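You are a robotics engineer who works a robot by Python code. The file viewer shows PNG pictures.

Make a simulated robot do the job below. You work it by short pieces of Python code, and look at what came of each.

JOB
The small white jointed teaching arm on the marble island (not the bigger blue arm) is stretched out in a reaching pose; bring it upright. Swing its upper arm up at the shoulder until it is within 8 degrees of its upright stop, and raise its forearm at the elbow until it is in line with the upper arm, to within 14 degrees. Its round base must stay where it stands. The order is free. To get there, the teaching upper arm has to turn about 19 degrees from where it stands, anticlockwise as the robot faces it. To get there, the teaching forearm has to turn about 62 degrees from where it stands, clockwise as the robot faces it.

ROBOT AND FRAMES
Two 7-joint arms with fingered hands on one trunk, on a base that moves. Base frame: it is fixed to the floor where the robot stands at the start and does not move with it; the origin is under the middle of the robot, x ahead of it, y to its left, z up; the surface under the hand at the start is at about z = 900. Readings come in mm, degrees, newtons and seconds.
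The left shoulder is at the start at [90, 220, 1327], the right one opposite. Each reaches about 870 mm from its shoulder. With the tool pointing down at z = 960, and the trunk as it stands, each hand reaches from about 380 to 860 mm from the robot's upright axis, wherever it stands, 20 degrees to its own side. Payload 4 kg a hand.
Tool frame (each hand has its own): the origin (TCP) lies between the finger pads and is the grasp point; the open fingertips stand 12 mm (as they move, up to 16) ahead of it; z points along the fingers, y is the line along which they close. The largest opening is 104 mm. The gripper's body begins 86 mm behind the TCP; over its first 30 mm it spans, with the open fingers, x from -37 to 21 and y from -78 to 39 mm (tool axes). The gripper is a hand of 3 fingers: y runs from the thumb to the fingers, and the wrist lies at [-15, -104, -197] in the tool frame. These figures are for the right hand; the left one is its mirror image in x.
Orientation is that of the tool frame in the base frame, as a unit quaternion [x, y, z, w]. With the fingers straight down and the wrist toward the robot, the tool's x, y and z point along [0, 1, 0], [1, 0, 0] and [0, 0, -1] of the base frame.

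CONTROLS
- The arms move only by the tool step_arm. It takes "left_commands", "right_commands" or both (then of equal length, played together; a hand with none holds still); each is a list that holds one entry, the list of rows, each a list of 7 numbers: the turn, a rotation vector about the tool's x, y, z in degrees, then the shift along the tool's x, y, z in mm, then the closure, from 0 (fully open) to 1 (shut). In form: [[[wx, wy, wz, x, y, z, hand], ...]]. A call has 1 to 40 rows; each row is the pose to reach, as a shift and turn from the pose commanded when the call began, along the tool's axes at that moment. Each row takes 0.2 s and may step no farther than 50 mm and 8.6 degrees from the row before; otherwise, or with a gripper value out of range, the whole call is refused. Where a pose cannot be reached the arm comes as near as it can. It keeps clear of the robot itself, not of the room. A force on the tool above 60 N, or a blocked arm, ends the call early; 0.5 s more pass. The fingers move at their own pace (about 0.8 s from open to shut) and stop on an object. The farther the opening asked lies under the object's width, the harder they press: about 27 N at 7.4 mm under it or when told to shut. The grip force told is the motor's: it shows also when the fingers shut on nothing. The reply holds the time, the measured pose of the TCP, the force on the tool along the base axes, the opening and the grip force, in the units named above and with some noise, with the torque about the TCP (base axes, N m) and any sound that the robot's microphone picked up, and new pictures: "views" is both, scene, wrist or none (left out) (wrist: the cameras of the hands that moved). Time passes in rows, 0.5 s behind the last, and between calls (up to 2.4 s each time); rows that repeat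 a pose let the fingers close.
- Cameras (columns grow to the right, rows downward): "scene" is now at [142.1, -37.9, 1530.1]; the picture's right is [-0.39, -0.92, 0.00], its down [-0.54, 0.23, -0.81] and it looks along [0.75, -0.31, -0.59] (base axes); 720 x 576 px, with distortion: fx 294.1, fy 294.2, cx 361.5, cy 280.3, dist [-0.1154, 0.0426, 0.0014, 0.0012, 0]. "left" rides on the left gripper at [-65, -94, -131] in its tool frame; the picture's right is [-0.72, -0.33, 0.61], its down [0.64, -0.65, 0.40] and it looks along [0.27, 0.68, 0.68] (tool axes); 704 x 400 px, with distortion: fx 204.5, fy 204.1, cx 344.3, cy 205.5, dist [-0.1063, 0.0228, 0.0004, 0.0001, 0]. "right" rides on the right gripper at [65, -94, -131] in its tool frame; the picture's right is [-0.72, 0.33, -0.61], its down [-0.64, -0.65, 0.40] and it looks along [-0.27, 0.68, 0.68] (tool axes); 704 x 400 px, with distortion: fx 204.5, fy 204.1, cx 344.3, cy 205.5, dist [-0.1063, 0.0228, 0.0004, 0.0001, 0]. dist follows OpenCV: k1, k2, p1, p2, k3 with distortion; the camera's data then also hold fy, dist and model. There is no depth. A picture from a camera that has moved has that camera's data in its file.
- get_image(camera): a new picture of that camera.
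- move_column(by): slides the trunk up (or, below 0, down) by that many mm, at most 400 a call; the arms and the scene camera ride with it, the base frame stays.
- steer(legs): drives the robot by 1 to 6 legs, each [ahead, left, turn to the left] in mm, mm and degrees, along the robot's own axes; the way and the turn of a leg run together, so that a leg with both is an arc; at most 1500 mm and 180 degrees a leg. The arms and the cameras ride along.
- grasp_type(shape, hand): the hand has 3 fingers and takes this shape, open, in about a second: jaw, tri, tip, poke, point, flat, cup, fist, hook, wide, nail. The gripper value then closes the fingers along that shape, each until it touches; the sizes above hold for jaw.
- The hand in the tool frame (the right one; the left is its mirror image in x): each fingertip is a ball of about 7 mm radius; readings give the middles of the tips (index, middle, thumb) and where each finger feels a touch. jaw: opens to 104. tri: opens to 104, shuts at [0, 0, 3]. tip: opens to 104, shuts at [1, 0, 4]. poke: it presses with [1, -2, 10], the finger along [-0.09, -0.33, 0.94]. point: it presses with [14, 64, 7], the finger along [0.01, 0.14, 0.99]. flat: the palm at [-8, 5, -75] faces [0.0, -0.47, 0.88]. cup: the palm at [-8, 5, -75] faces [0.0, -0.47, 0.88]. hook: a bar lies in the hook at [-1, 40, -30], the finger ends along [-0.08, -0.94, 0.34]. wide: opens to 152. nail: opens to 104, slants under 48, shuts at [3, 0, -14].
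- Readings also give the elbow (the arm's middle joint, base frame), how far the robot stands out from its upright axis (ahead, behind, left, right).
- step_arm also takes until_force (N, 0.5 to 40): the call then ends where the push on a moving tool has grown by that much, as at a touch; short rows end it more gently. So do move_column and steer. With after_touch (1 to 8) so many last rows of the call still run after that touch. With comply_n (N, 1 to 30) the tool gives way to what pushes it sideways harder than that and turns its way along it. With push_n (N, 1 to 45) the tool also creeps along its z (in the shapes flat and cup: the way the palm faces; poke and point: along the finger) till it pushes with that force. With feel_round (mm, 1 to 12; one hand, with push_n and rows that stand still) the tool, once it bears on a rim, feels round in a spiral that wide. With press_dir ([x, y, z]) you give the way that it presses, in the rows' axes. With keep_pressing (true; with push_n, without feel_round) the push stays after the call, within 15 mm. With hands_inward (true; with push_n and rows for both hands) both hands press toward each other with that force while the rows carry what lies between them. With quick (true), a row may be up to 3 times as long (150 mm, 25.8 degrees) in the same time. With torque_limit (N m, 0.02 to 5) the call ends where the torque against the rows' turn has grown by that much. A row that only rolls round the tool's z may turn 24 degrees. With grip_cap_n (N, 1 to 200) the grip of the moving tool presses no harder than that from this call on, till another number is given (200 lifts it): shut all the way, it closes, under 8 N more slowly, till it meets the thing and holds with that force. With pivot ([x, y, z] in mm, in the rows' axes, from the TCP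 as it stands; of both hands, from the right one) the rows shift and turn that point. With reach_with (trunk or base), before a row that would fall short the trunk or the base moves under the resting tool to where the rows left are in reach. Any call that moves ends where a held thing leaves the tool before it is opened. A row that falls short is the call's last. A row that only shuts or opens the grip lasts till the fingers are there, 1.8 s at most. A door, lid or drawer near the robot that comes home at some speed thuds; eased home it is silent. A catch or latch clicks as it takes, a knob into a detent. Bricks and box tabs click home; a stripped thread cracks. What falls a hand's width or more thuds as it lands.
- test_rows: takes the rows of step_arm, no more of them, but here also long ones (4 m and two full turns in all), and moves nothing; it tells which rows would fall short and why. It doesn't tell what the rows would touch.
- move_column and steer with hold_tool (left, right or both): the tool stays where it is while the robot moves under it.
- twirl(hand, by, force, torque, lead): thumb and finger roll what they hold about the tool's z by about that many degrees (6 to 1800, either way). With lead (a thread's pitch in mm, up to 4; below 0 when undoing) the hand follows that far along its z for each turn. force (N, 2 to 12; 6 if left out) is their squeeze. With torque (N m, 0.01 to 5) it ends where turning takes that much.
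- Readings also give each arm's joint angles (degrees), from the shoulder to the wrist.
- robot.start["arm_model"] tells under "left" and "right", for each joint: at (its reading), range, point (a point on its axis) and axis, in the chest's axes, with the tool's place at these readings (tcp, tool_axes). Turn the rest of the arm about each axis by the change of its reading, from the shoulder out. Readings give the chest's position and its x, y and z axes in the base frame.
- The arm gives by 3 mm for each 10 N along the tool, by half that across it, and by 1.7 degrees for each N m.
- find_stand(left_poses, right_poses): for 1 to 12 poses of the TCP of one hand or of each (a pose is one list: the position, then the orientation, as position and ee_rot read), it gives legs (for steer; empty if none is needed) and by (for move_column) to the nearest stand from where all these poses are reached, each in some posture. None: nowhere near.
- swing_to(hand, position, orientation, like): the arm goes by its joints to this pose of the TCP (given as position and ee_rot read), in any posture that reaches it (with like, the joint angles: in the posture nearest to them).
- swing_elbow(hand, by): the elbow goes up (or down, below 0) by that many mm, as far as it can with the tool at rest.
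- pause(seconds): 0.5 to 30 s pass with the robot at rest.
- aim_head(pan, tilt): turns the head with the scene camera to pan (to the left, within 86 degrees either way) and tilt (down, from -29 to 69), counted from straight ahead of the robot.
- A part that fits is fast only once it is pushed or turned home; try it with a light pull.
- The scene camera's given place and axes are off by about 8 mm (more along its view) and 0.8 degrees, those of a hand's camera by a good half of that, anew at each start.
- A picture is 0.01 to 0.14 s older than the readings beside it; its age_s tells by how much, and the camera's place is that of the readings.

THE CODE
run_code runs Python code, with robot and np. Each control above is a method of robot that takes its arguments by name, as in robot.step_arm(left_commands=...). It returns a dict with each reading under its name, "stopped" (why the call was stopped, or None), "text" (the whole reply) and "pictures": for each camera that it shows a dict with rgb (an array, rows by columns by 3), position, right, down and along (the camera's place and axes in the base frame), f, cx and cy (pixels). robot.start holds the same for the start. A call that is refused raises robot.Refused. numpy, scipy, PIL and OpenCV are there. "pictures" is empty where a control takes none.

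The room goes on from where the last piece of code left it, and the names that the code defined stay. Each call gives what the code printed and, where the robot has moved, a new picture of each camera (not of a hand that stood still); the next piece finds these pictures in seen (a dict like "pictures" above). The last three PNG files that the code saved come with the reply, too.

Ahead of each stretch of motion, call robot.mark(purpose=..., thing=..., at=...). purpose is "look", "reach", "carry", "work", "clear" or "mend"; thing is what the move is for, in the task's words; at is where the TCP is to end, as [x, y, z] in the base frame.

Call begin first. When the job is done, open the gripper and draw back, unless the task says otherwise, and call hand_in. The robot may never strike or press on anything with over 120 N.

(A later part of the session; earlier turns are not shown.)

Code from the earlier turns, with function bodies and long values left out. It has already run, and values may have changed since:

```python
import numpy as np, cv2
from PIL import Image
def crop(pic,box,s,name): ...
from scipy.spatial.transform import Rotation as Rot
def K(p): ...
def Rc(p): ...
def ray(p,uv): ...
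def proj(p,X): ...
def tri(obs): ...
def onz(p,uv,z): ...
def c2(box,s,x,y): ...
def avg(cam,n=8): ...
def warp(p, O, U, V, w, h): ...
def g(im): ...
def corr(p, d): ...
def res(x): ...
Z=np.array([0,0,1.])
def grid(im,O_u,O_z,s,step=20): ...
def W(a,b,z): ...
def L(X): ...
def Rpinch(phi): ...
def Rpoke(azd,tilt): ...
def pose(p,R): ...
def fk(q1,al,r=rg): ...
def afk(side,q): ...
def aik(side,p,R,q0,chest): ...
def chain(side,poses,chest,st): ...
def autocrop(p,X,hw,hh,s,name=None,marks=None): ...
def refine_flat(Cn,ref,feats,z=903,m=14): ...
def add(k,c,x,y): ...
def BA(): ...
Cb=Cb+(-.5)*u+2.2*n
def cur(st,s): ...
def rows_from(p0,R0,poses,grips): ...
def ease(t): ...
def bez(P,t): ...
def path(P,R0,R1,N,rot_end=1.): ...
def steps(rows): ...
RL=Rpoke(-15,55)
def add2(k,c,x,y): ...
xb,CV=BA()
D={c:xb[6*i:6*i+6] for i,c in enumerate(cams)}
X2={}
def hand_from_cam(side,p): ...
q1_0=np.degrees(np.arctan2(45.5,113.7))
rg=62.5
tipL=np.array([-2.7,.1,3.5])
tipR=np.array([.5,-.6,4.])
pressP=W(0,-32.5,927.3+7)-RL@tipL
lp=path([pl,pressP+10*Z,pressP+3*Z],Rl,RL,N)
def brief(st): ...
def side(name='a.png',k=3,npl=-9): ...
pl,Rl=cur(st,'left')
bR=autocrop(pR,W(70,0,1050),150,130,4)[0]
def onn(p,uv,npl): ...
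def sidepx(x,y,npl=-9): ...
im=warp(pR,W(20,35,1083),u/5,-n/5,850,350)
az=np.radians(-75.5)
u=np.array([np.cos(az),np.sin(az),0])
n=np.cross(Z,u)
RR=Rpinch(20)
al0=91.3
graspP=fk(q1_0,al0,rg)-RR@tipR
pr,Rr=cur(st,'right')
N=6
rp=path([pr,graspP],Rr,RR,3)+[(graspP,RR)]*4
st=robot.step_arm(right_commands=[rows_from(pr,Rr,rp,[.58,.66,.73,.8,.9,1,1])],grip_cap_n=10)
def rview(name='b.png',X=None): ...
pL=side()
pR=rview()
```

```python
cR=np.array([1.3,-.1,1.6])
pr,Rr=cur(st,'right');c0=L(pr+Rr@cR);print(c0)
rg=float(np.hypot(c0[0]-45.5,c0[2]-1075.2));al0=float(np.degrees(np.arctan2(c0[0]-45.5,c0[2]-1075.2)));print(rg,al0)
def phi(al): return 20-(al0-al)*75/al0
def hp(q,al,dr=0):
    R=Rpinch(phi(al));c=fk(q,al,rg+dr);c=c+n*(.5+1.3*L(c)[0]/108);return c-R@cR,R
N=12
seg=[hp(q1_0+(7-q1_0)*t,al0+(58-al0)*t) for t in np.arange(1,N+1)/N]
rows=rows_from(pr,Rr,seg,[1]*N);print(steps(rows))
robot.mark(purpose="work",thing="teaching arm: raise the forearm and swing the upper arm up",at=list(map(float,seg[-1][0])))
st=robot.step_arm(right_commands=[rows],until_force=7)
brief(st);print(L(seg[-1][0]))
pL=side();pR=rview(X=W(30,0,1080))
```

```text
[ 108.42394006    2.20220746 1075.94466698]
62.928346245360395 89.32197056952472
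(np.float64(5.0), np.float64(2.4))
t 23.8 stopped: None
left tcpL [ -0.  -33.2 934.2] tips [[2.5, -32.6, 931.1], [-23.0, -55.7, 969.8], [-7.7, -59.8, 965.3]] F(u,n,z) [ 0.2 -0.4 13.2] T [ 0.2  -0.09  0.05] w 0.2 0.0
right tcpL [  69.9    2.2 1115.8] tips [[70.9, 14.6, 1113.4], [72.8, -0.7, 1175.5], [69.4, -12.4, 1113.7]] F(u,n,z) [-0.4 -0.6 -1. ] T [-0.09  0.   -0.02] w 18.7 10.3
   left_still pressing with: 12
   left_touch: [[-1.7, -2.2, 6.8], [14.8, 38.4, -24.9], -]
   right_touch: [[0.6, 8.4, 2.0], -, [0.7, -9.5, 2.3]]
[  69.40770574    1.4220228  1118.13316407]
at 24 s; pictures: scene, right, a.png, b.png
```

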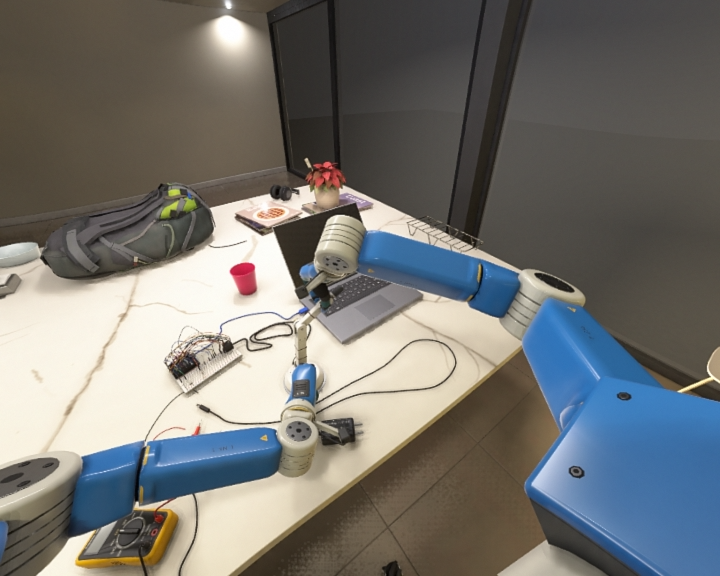

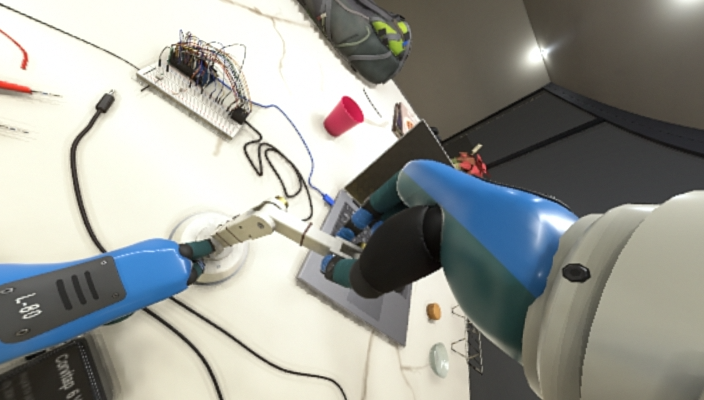

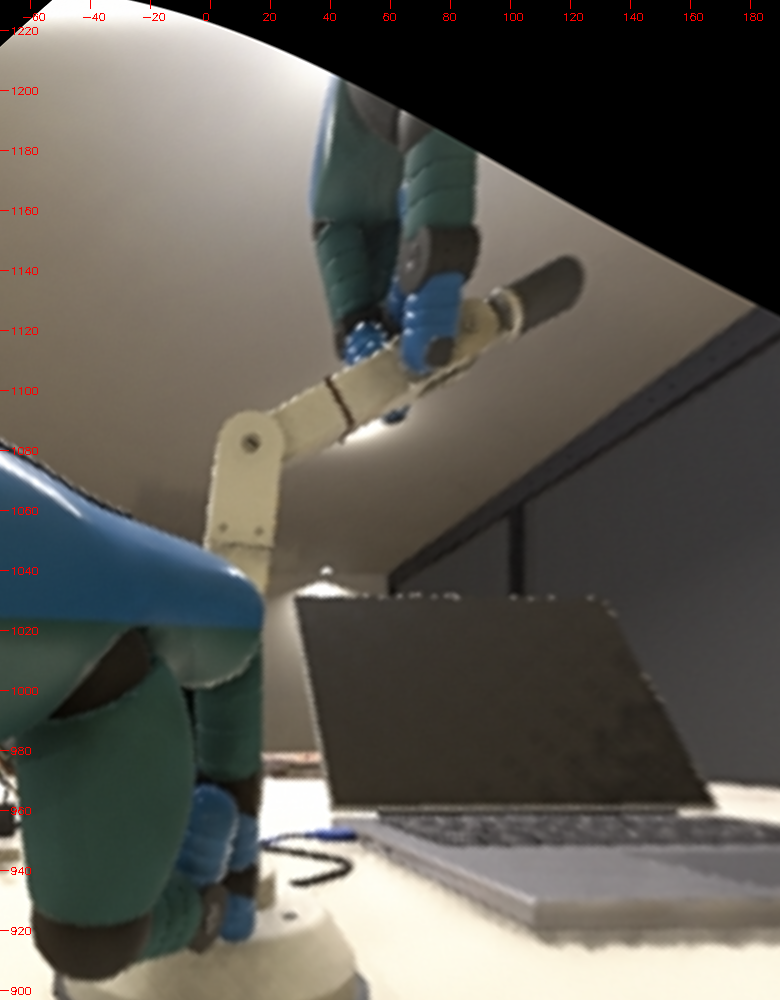

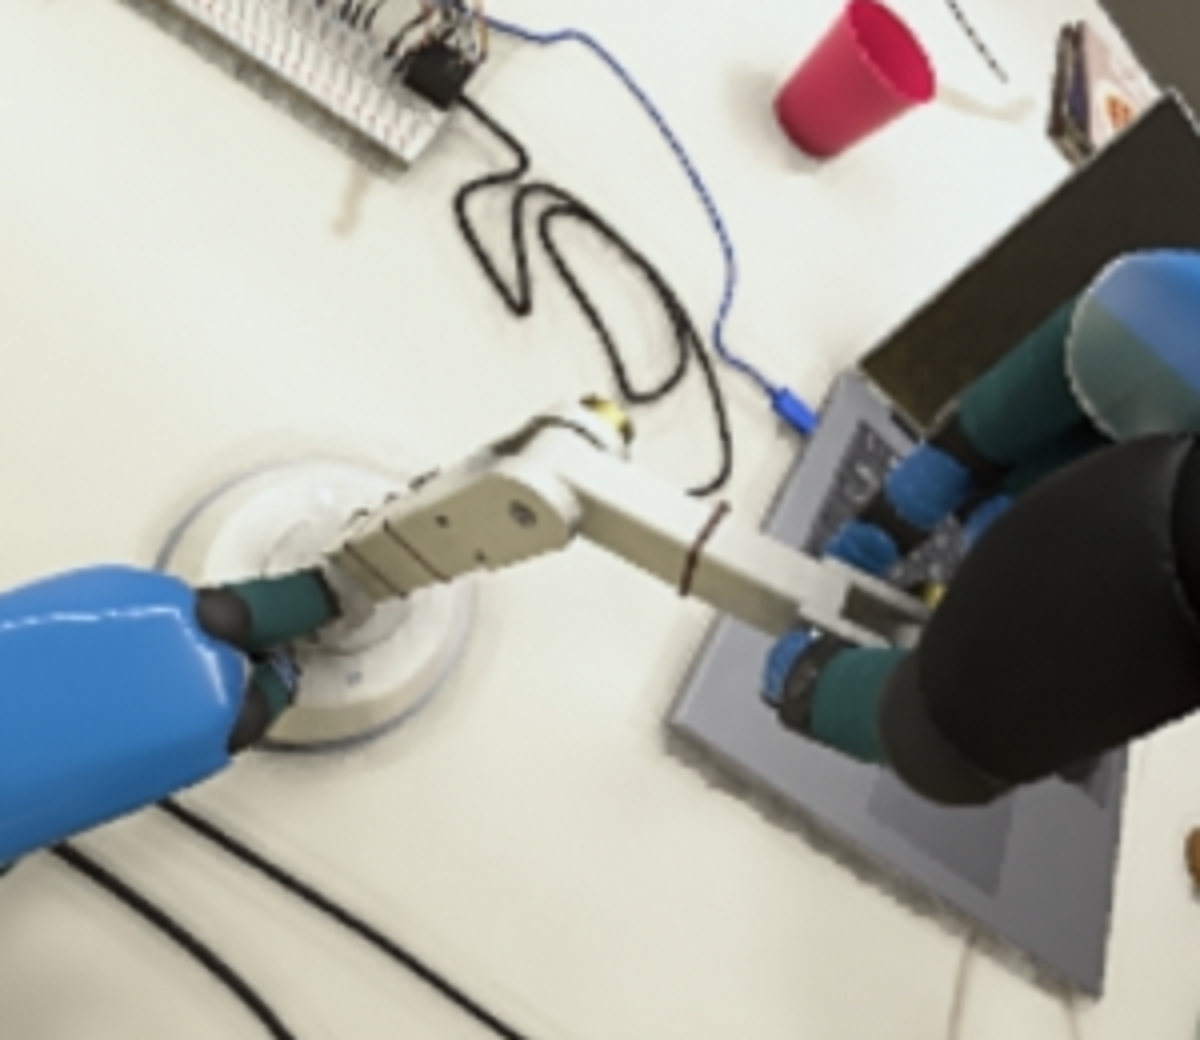

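```python
pr,Rr=cur(st,'right');cR=np.array([.7,-.4,2.1]);c1=L(pr+Rr@cR);print(c1)
E=np.array([13.7,1082.9]);rg=float(np.hypot(c1[0]-E[0],c1[2]-E[1]));al1=float(np.degrees(np.arctan2(c1[0]-E[0],c1[2]-E[1])));print(rg,al1)
ph1=np.degrees(np.arctan2(-Rr[:,2]@u,-Rr[2,2]));print(ph1)
def phi(al): return ph1+(al1-al)*(-53-ph1)/al1
N=17;seg=[]
for t in np.arange(1,N+1)/N:
    al=al1+(3-al1)*t;q=6.4*max(0,1-t/.55)**1.3+.3*min(1,t/.55)
    seg.append(hp(q,al))
rows=rows_from(pr,Rr,seg,[1]*N);print(steps(rows))
robot.mark(purpose="work",thing="teaching arm: raise the forearm in line with the upright upper arm",at=list(map(float,seg[-1][0])))
st=robot.step_arm(right_commands=[rows],until_force=4)
brief(st);print(L(seg[-1][0]))
pL=side();pR=rview(X=W(0,0,1100))
```

```text
[  69.3921365     1.81428857 1113.63981166]
63.61249946811572 61.10307479427852
-5.731360370875164
(np.float64(5.4), np.float64(2.7))
t 27.8 stopped: None
left tcpL [-3.000e-01 -3.450e+01  9.343e+02] tips [[3.1, -32.8, 931.6], [-22.8, -55.4, 970.4], [-8.1, -60.8, 965.6]] F(u,n,z) [-0.7 -3.5 11.9] T [ 0.07 -0.05 -0.02] w 0.2 0.0
right tcpL [2.6000e+00 8.0000e-01 1.1505e+03] tips [[4.2, 12.8, 1147.6], [-37.7, -2.1, 1194.6], [5.0, -12.8, 1148.7]] F(u,n,z) [ 0.5  1.2 -1.3] T [ 0.    0.01 -0.01] w 16.8 10.3
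   left_still pressing with: 12
   left_touch: [[-1.9, -0.9, 7.6], [13.3, 39.0, -24.3], -]
   right_touch: [[0.1, 8.8, 4.7], -, [-1.1, -8.7, 3.2]]
[2.78942958e+00 9.47792441e-01 1.14936194e+03]
at 28 s; pictures: scene, right, a.png, b.png
```

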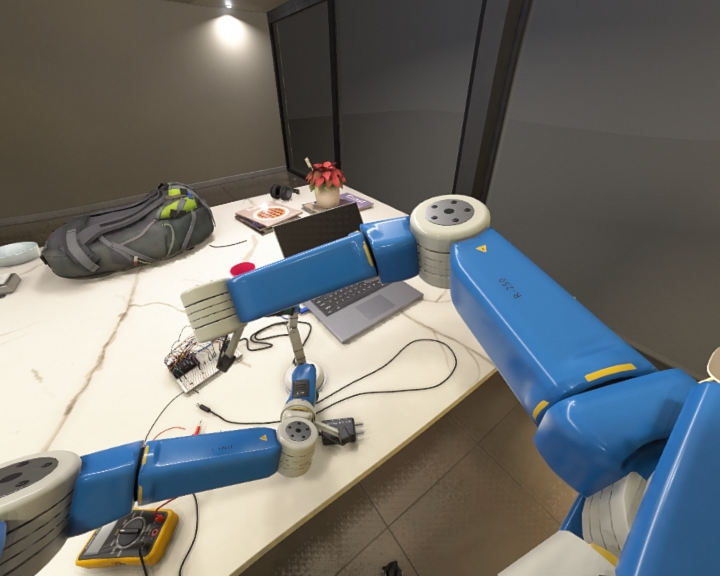

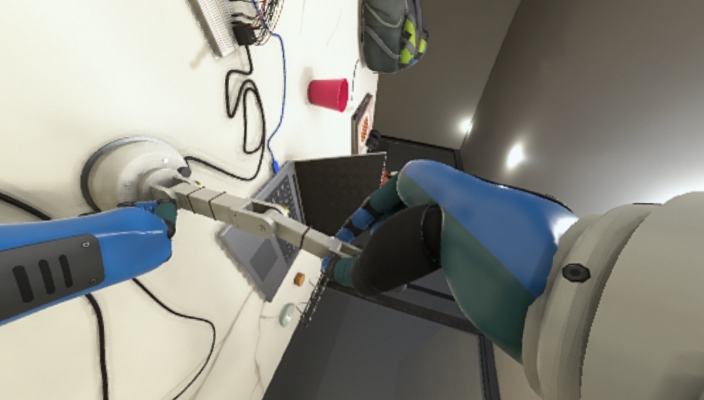

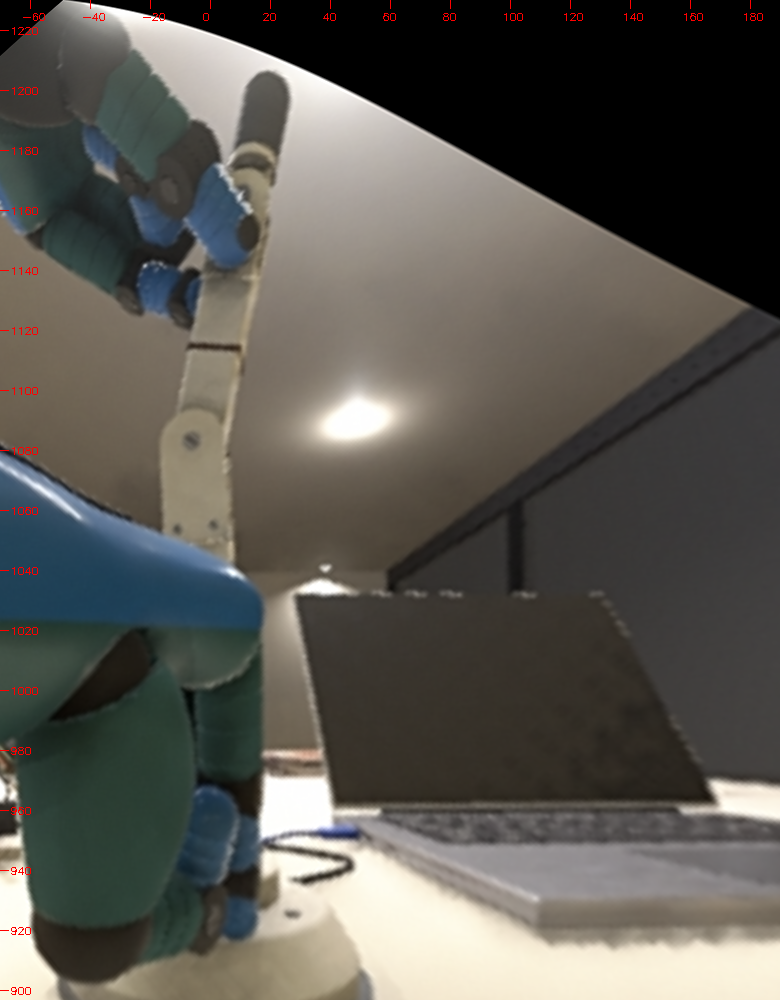

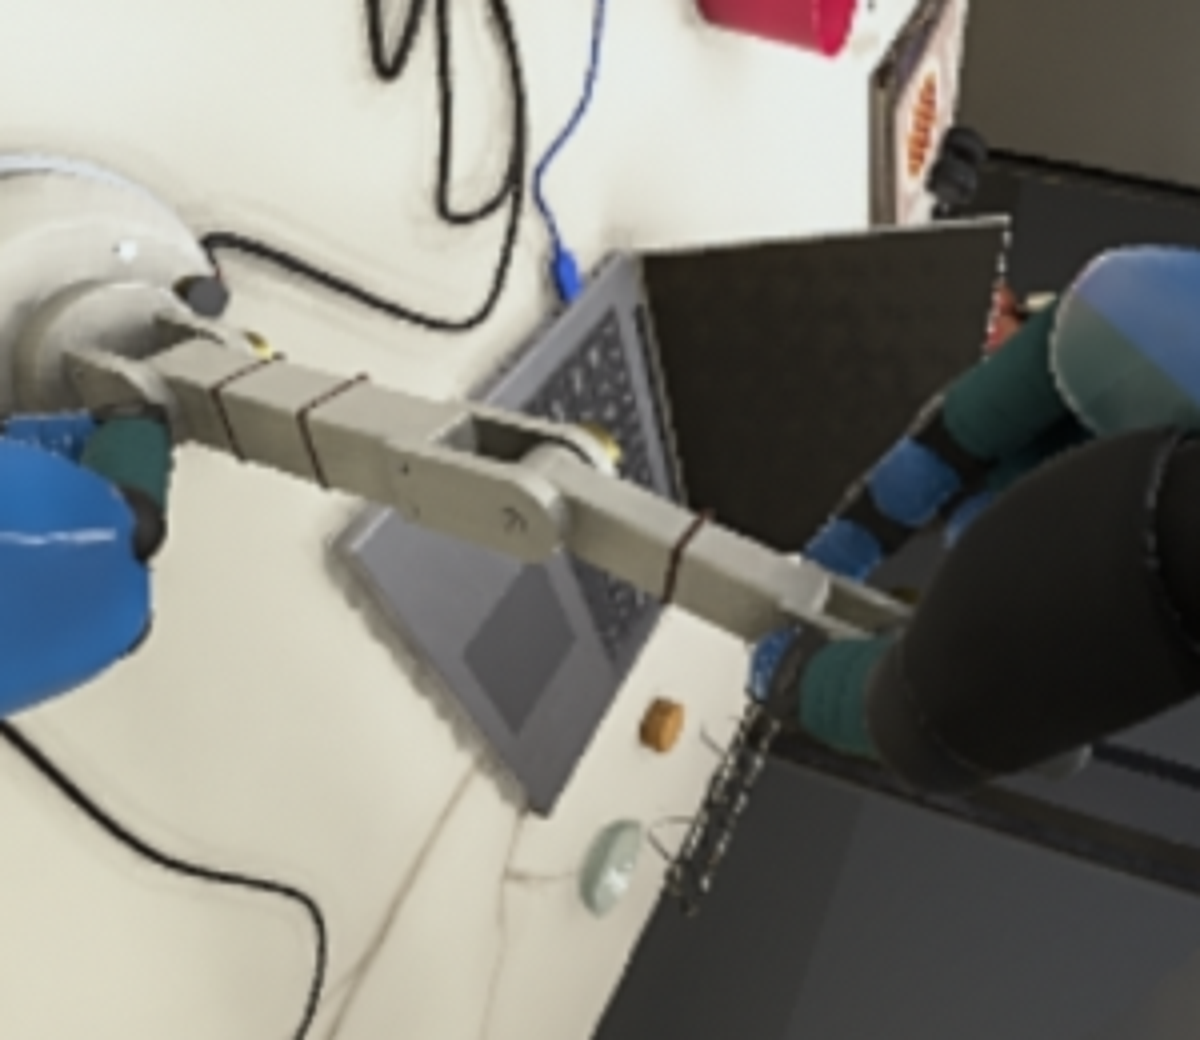

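```python
pL=corr(avg('left',6),D['left']);pR=corr(avg('right',6),D['right'])
def two(pL,pR,name='a.png'):
    ims=[]
    for p,npl in [(pL,-12),(pL,-6),(pR,-12),(pR,-6)]:
        im=grid(warp(p,W(-40,npl,1220),u/3.5,-Z/3.5,280,1050),-40,1220,3.5,20);cv2.line(im,(140,25),(140,1050),(255,0,0));ims.append(im)
    Image.fromarray(np.hstack(ims)).save(name)
two(pL,pR)
bL=autocrop(pL,W(0,-8,1120),70,70,7,'b.png')[0];bR=autocrop(pR,W(0,-8,1060),100,60,6,'c.png')[0];print(bL,bR)
```

```text
(125, 23, 265, 163) (142, 163, 342, 283)
at 28 s; pictures: a.png, b.png, c.png
```

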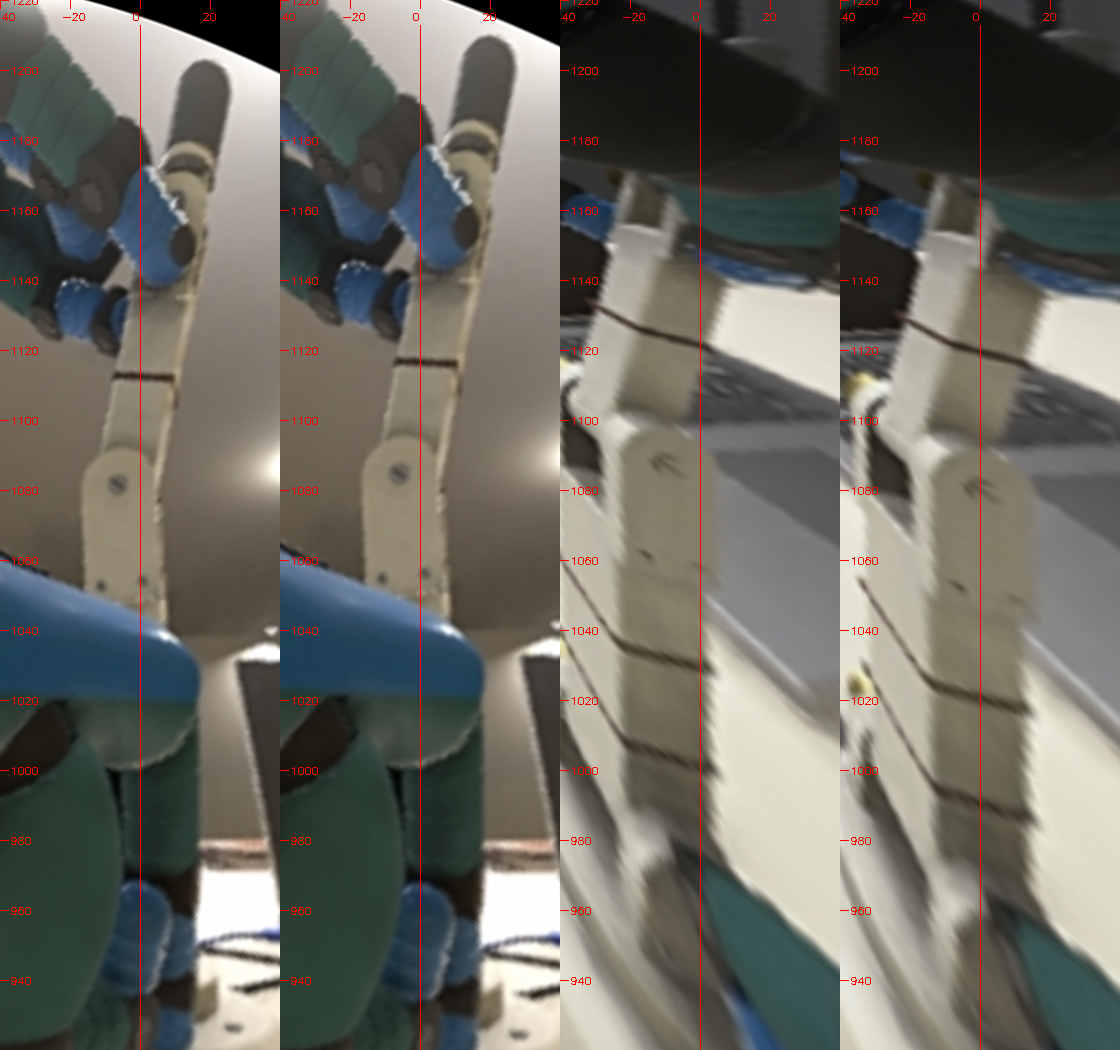

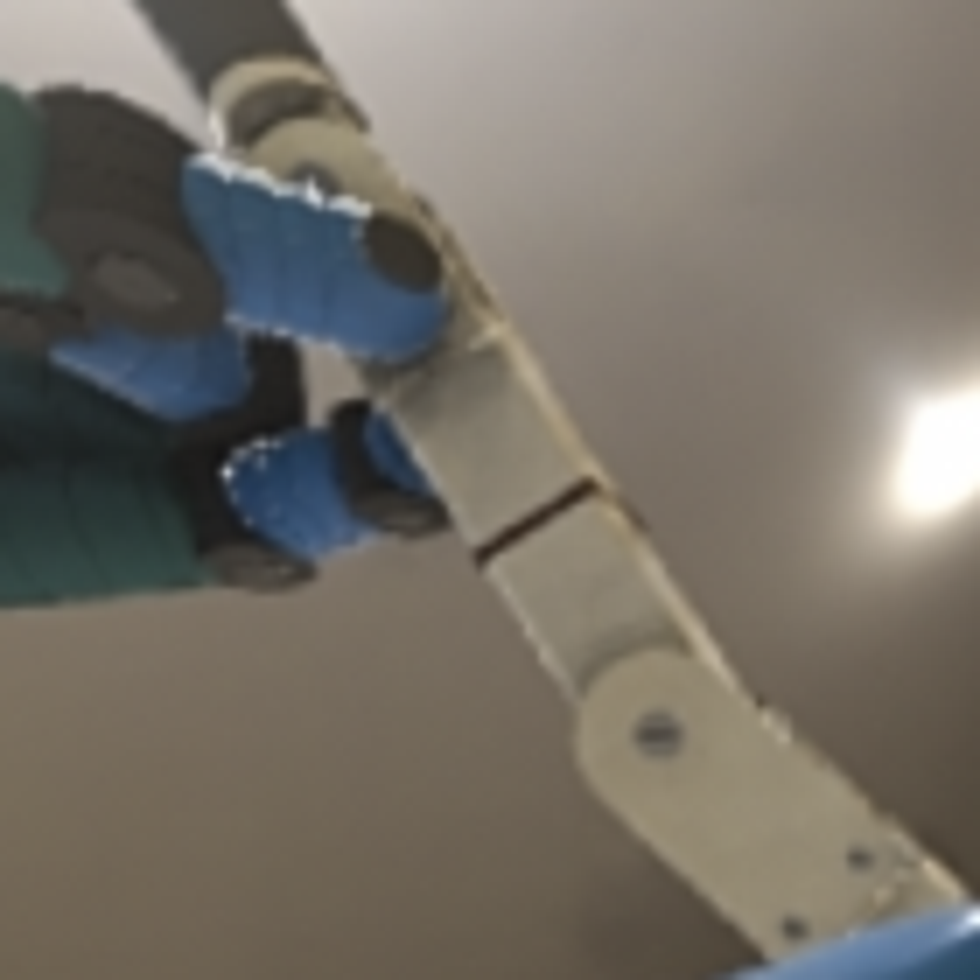

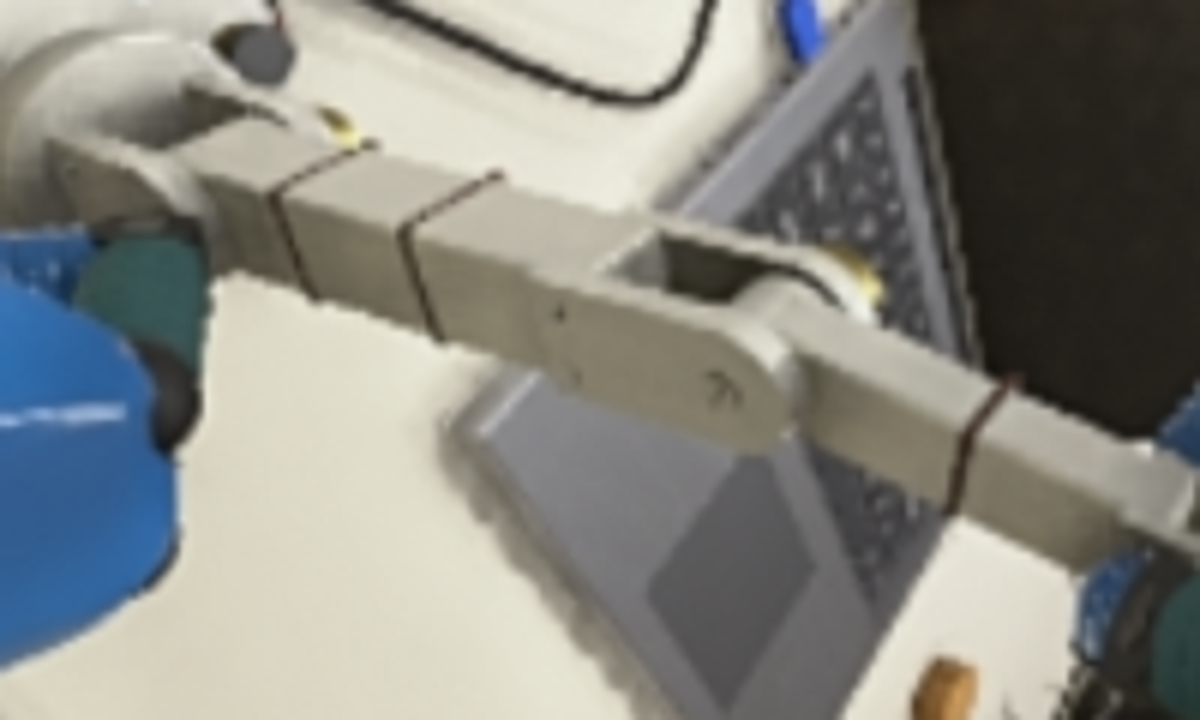

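```python
pr,Rr=cur(st,'right');cR=np.array([-.5,0,3.9]);c1=pr+Rr@cR;print(L(c1))
N=6;seg=[]
for t in np.arange(1,N+1)/N:
    R=Rot.from_rotvec(-n*np.radians(7*t)).as_matrix()@Rr
    c=c1-14*t*u+Z*(1.0*np.sin(t*np.pi/2));seg.append((c-R@cR,R))
print(np.degrees(np.arctan2(-seg[-1][1][:,2]@u,-seg[-1][1][2,2])))
rows=rows_from(pr,Rr,seg,[1]*N)
robot.mark(purpose="work",thing="teaching arm: straighten the elbow against the upright stop",at=list(map(float,seg[-1][0])))
st=robot.step_arm(right_commands=[rows],until_force=2.5)
brief(st)
pL=corr(avg('left',6),D['left']);pR=corr(avg('right',6),D['right']);two(pL,pR,'b.png');side('a.png');
```

```text
[5.93569760e+00 8.18243955e-01 1.14843525e+03]
-58.01751704545993
t 29.5 stopped: stopped in row 6 (right hand): the force on the tool changed by as much as was asked; the commanded pose now lies on the row's line, as far along as the tool got
left tcpL [-9.000e-01 -3.450e+01  9.342e+02] tips [[3.4, -32.4, 932.9], [-23.5, -56.3, 969.8], [-8.7, -60.8, 965.6]] F(u,n,z) [ 0.5 -3.  11.5] T [0.03 0.02 0.  ] w 0.2 0.0
right tcpL [-7.0000e+00 -5.0000e-01  1.1499e+03] tips [[-3.8, 12.1, 1146.6], [-51.0, -3.5, 1190.3], [-4.9, -15.0, 1148.7]] F(u,n,z) [-0.6  2.7  0.5] T [ 0.02 -0.01  0.01] w 15.2 10.2
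   left_still pressing with: 12
   left_touch: [[-2.5, -0.1, 6.4], -, -]
   right_touch: [[1.2, 8.2, 3.7], -, [0.1, -8.4, 3.6]]
at 29 s; pictures: scene, right, b.png, a.png
```

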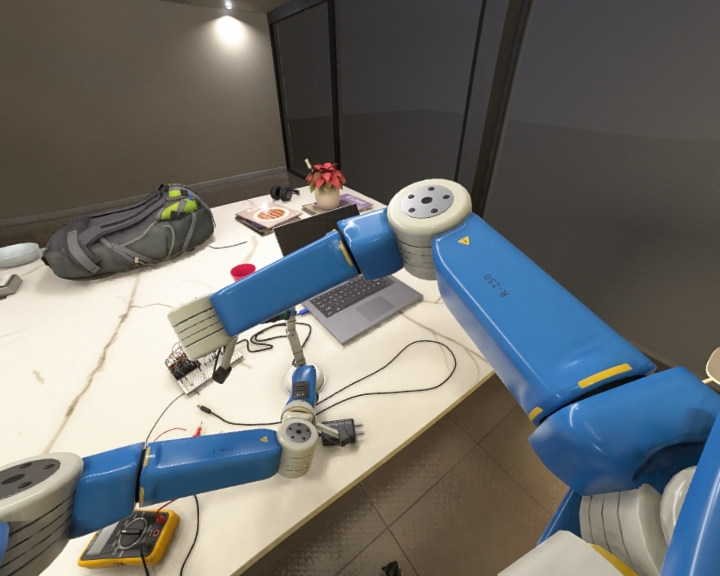

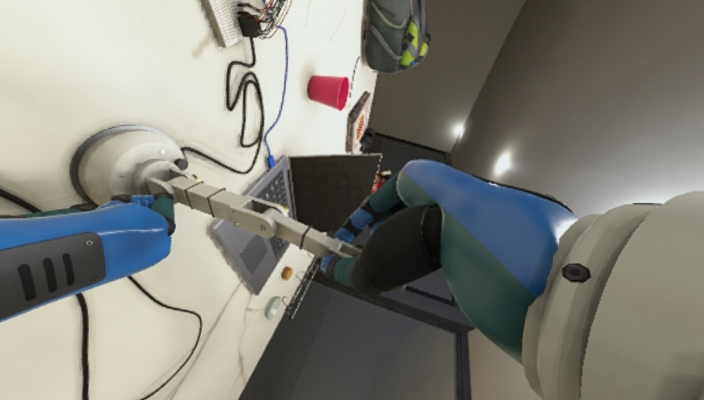

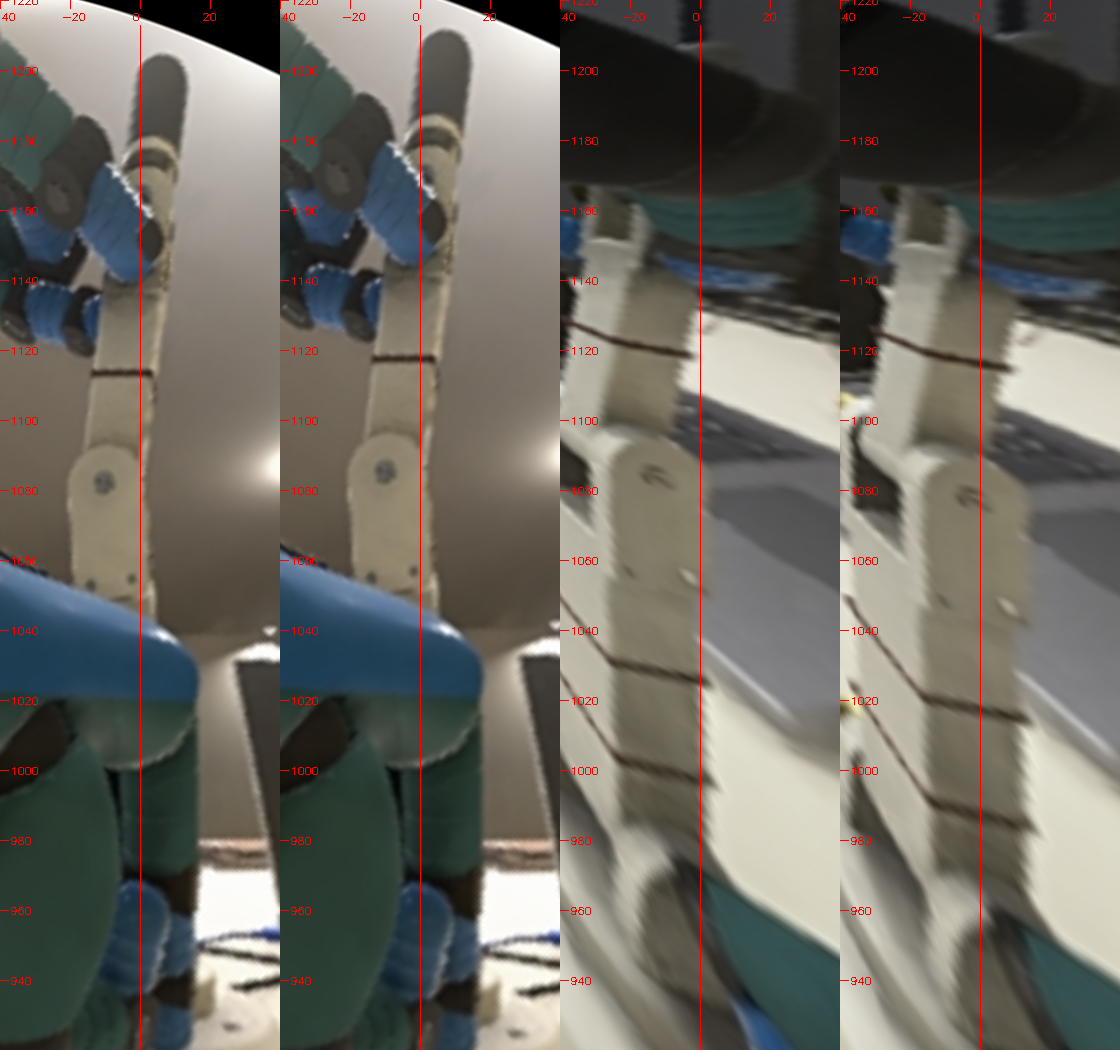

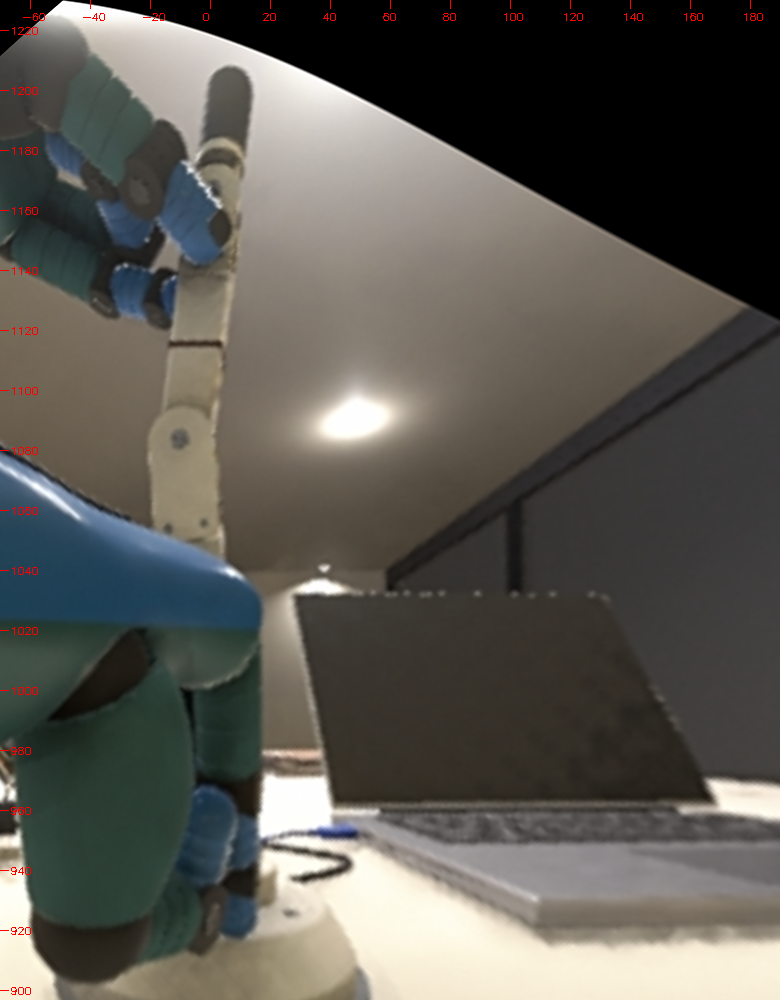

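```python
pr,Rr=cur(st,'right');cR=np.array([.6,0,3.7]);c1=pr+Rr@cR;print(L(c1))
N=6;seg=[]
for t in np.arange(1,N+1)/N:
    R=Rot.from_rotvec(-n*np.radians(5*t)).as_matrix()@Rr
    c=c1-11*t*u+n*1.5*min(1,2*t)+Z*.5*t;seg.append((c-R@cR,R))
rows=rows_from(pr,Rr,seg,[1]*N)
robot.mark(purpose="work",thing="teaching arm: straighten the elbow against the upright stop",at=list(map(float,seg[-1][0])))
st=robot.step_arm(right_commands=[rows],until_force=4)
brief(st)
pL=corr(avg('left',6),D['left']);pR=corr(avg('right',6),D['right']);two(pL,pR,'b.png');side('a.png');
```

```text
[-4.21680240e+00 -5.35892192e-01  1.14733854e+03]
t 30.9 stopped: None
left tcpL [ -2.  -33.6 934.7] tips [[2.3, -31.5, 933.4], [-24.6, -55.4, 970.3], [-9.8, -59.9, 966.1]] F(u,n,z) [-1.2 -4.5 12.2] T [ 0.04 -0.03 -0.01] w 0.2 0.1
right tcpL [ -17.9    2.1 1150.4] tips [[-14.5, 14.7, 1147.4], [-65.7, -0.9, 1186.3], [-15.8, -12.4, 1149.5]] F(u,n,z) [1.2 2.6 0.3] T [-0.02  0.04  0.01] w 15.2 10.1
   left_still pressing with: 12
   left_touch: [[-2.2, 0.2, 6.3], [13.0, 38.4, -25.1], -]
   right_touch: [[1.4, 8.8, 3.9], -, [-1.0, -8.1, 2.8]]
at 31 s; pictures: scene, right, b.png, a.png
```

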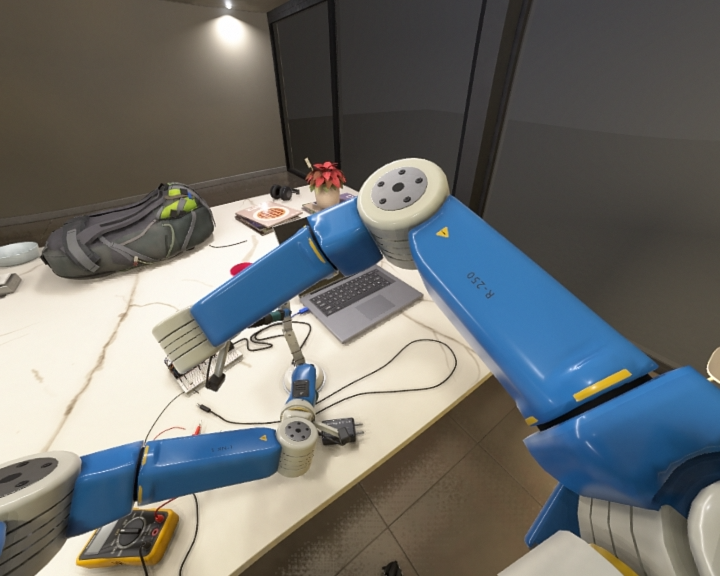

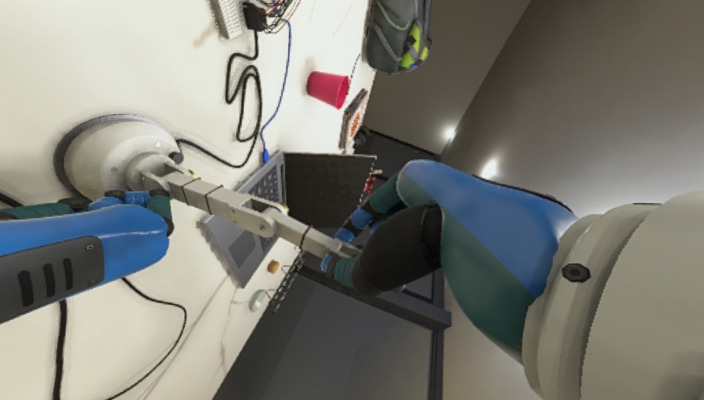

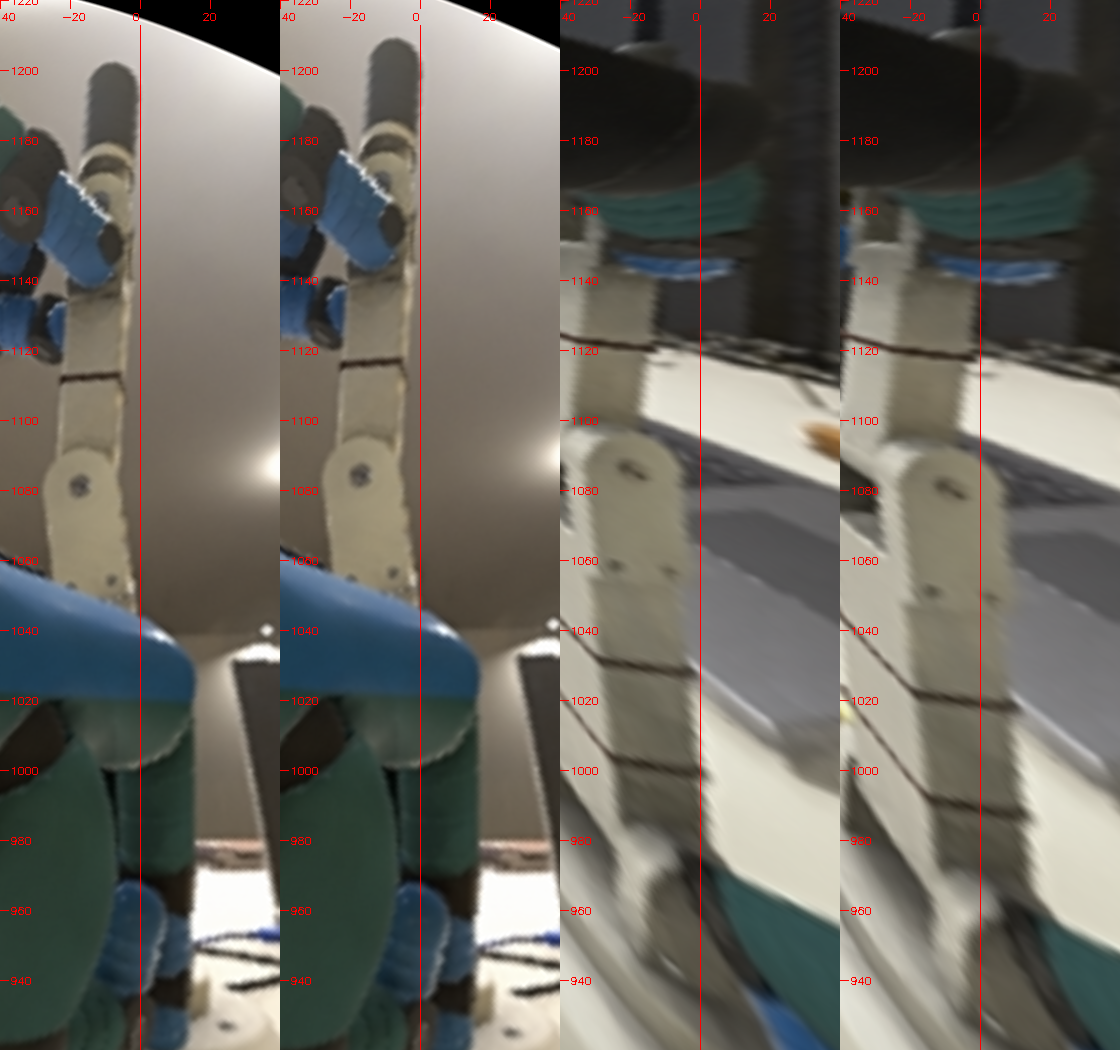

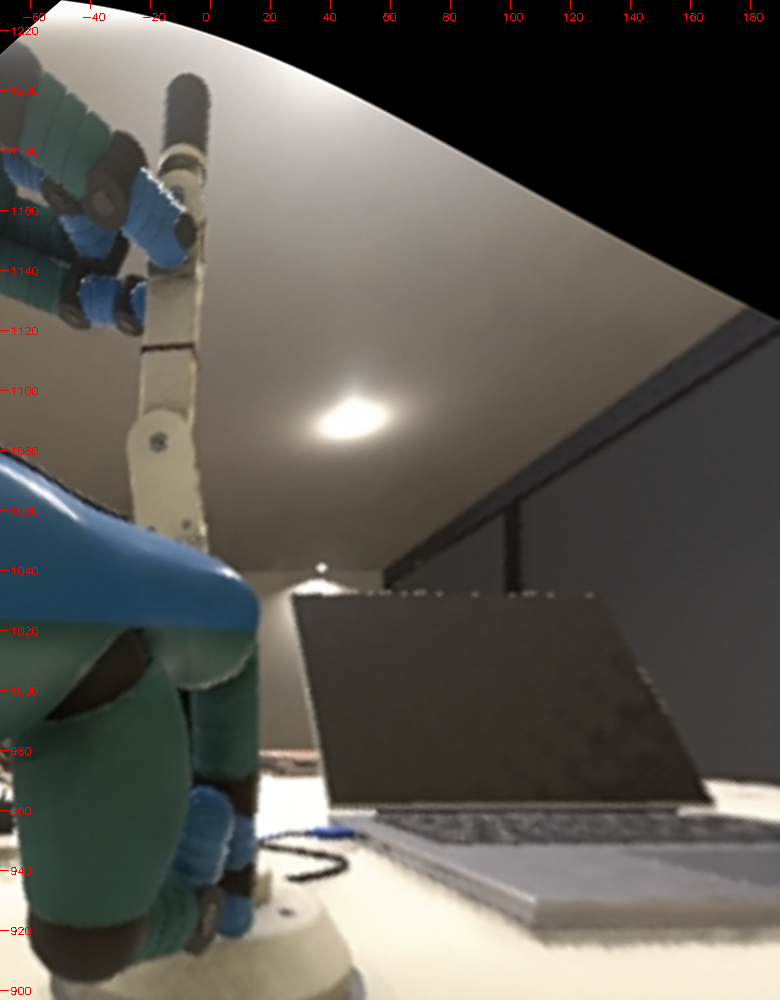

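```python
st=robot.pause(seconds=1.0);brief(st)
F=np.array(st['right_mean force']);print('mean u,n,z',F@u,F@n,F[2])
pL=corr(avg('left',8),D['left']);pR=corr(avg('right',8),D['right']);pS=corr(avg('scene',6),D['scene'])
bL=autocrop(pL,W(-15,-8,1110),70,70,7,'a.png')[0];bR=autocrop(pR,W(-10,-8,1030),130,60,5,'b.png')[0];print(bL,bR)
ims=[warp(p,W(-70,70,927),u*.25,-n*.25,560,560) for p in (pR,CV[('right',1)])]
Image.fromarray(np.hstack(ims)).save('c.png')
```

```text
t 31.9 stopped: None
left tcpL [ -2.  -33.8 934.6] tips [[2.2, -31.6, 933.3], [-24.7, -55.6, 970.2], [-9.8, -60.1, 965.9]] F(u,n,z) [-1.8 -3.6 11.1] T [ 0.07 -0.06 -0.05] w 0.2 0.0
right tcpL [ -18.3    2.1 1150.5] tips [[-14.8, 14.7, 1147.5], [-66.1, -1.0, 1186.3], [-16.8, -12.0, 1148.6]] F(u,n,z) [1.3 2.2 1. ] T [0.02 0.   0.02] w 15.2 9.6
   left_mean force: [-3.8, -0.06, 11.72]
   left_still pressing with: 12
   left_touch: [[-2.7, 1.1, 7.8], [15.5, 38.9, -25.1], -]
   right_mean force: [2.19, 0.03, 0.21]
   right_touch: [[1.4, 9.3, 3.6], -, [0.2, -7.6, 2.9]]
mean u,n,z 0.5192877796678836 2.1277547325496893 0.21
(120, 41, 260, 181) (82, 147, 342, 267)
at 32 s; pictures: scene, a.png, b.png, c.png
```

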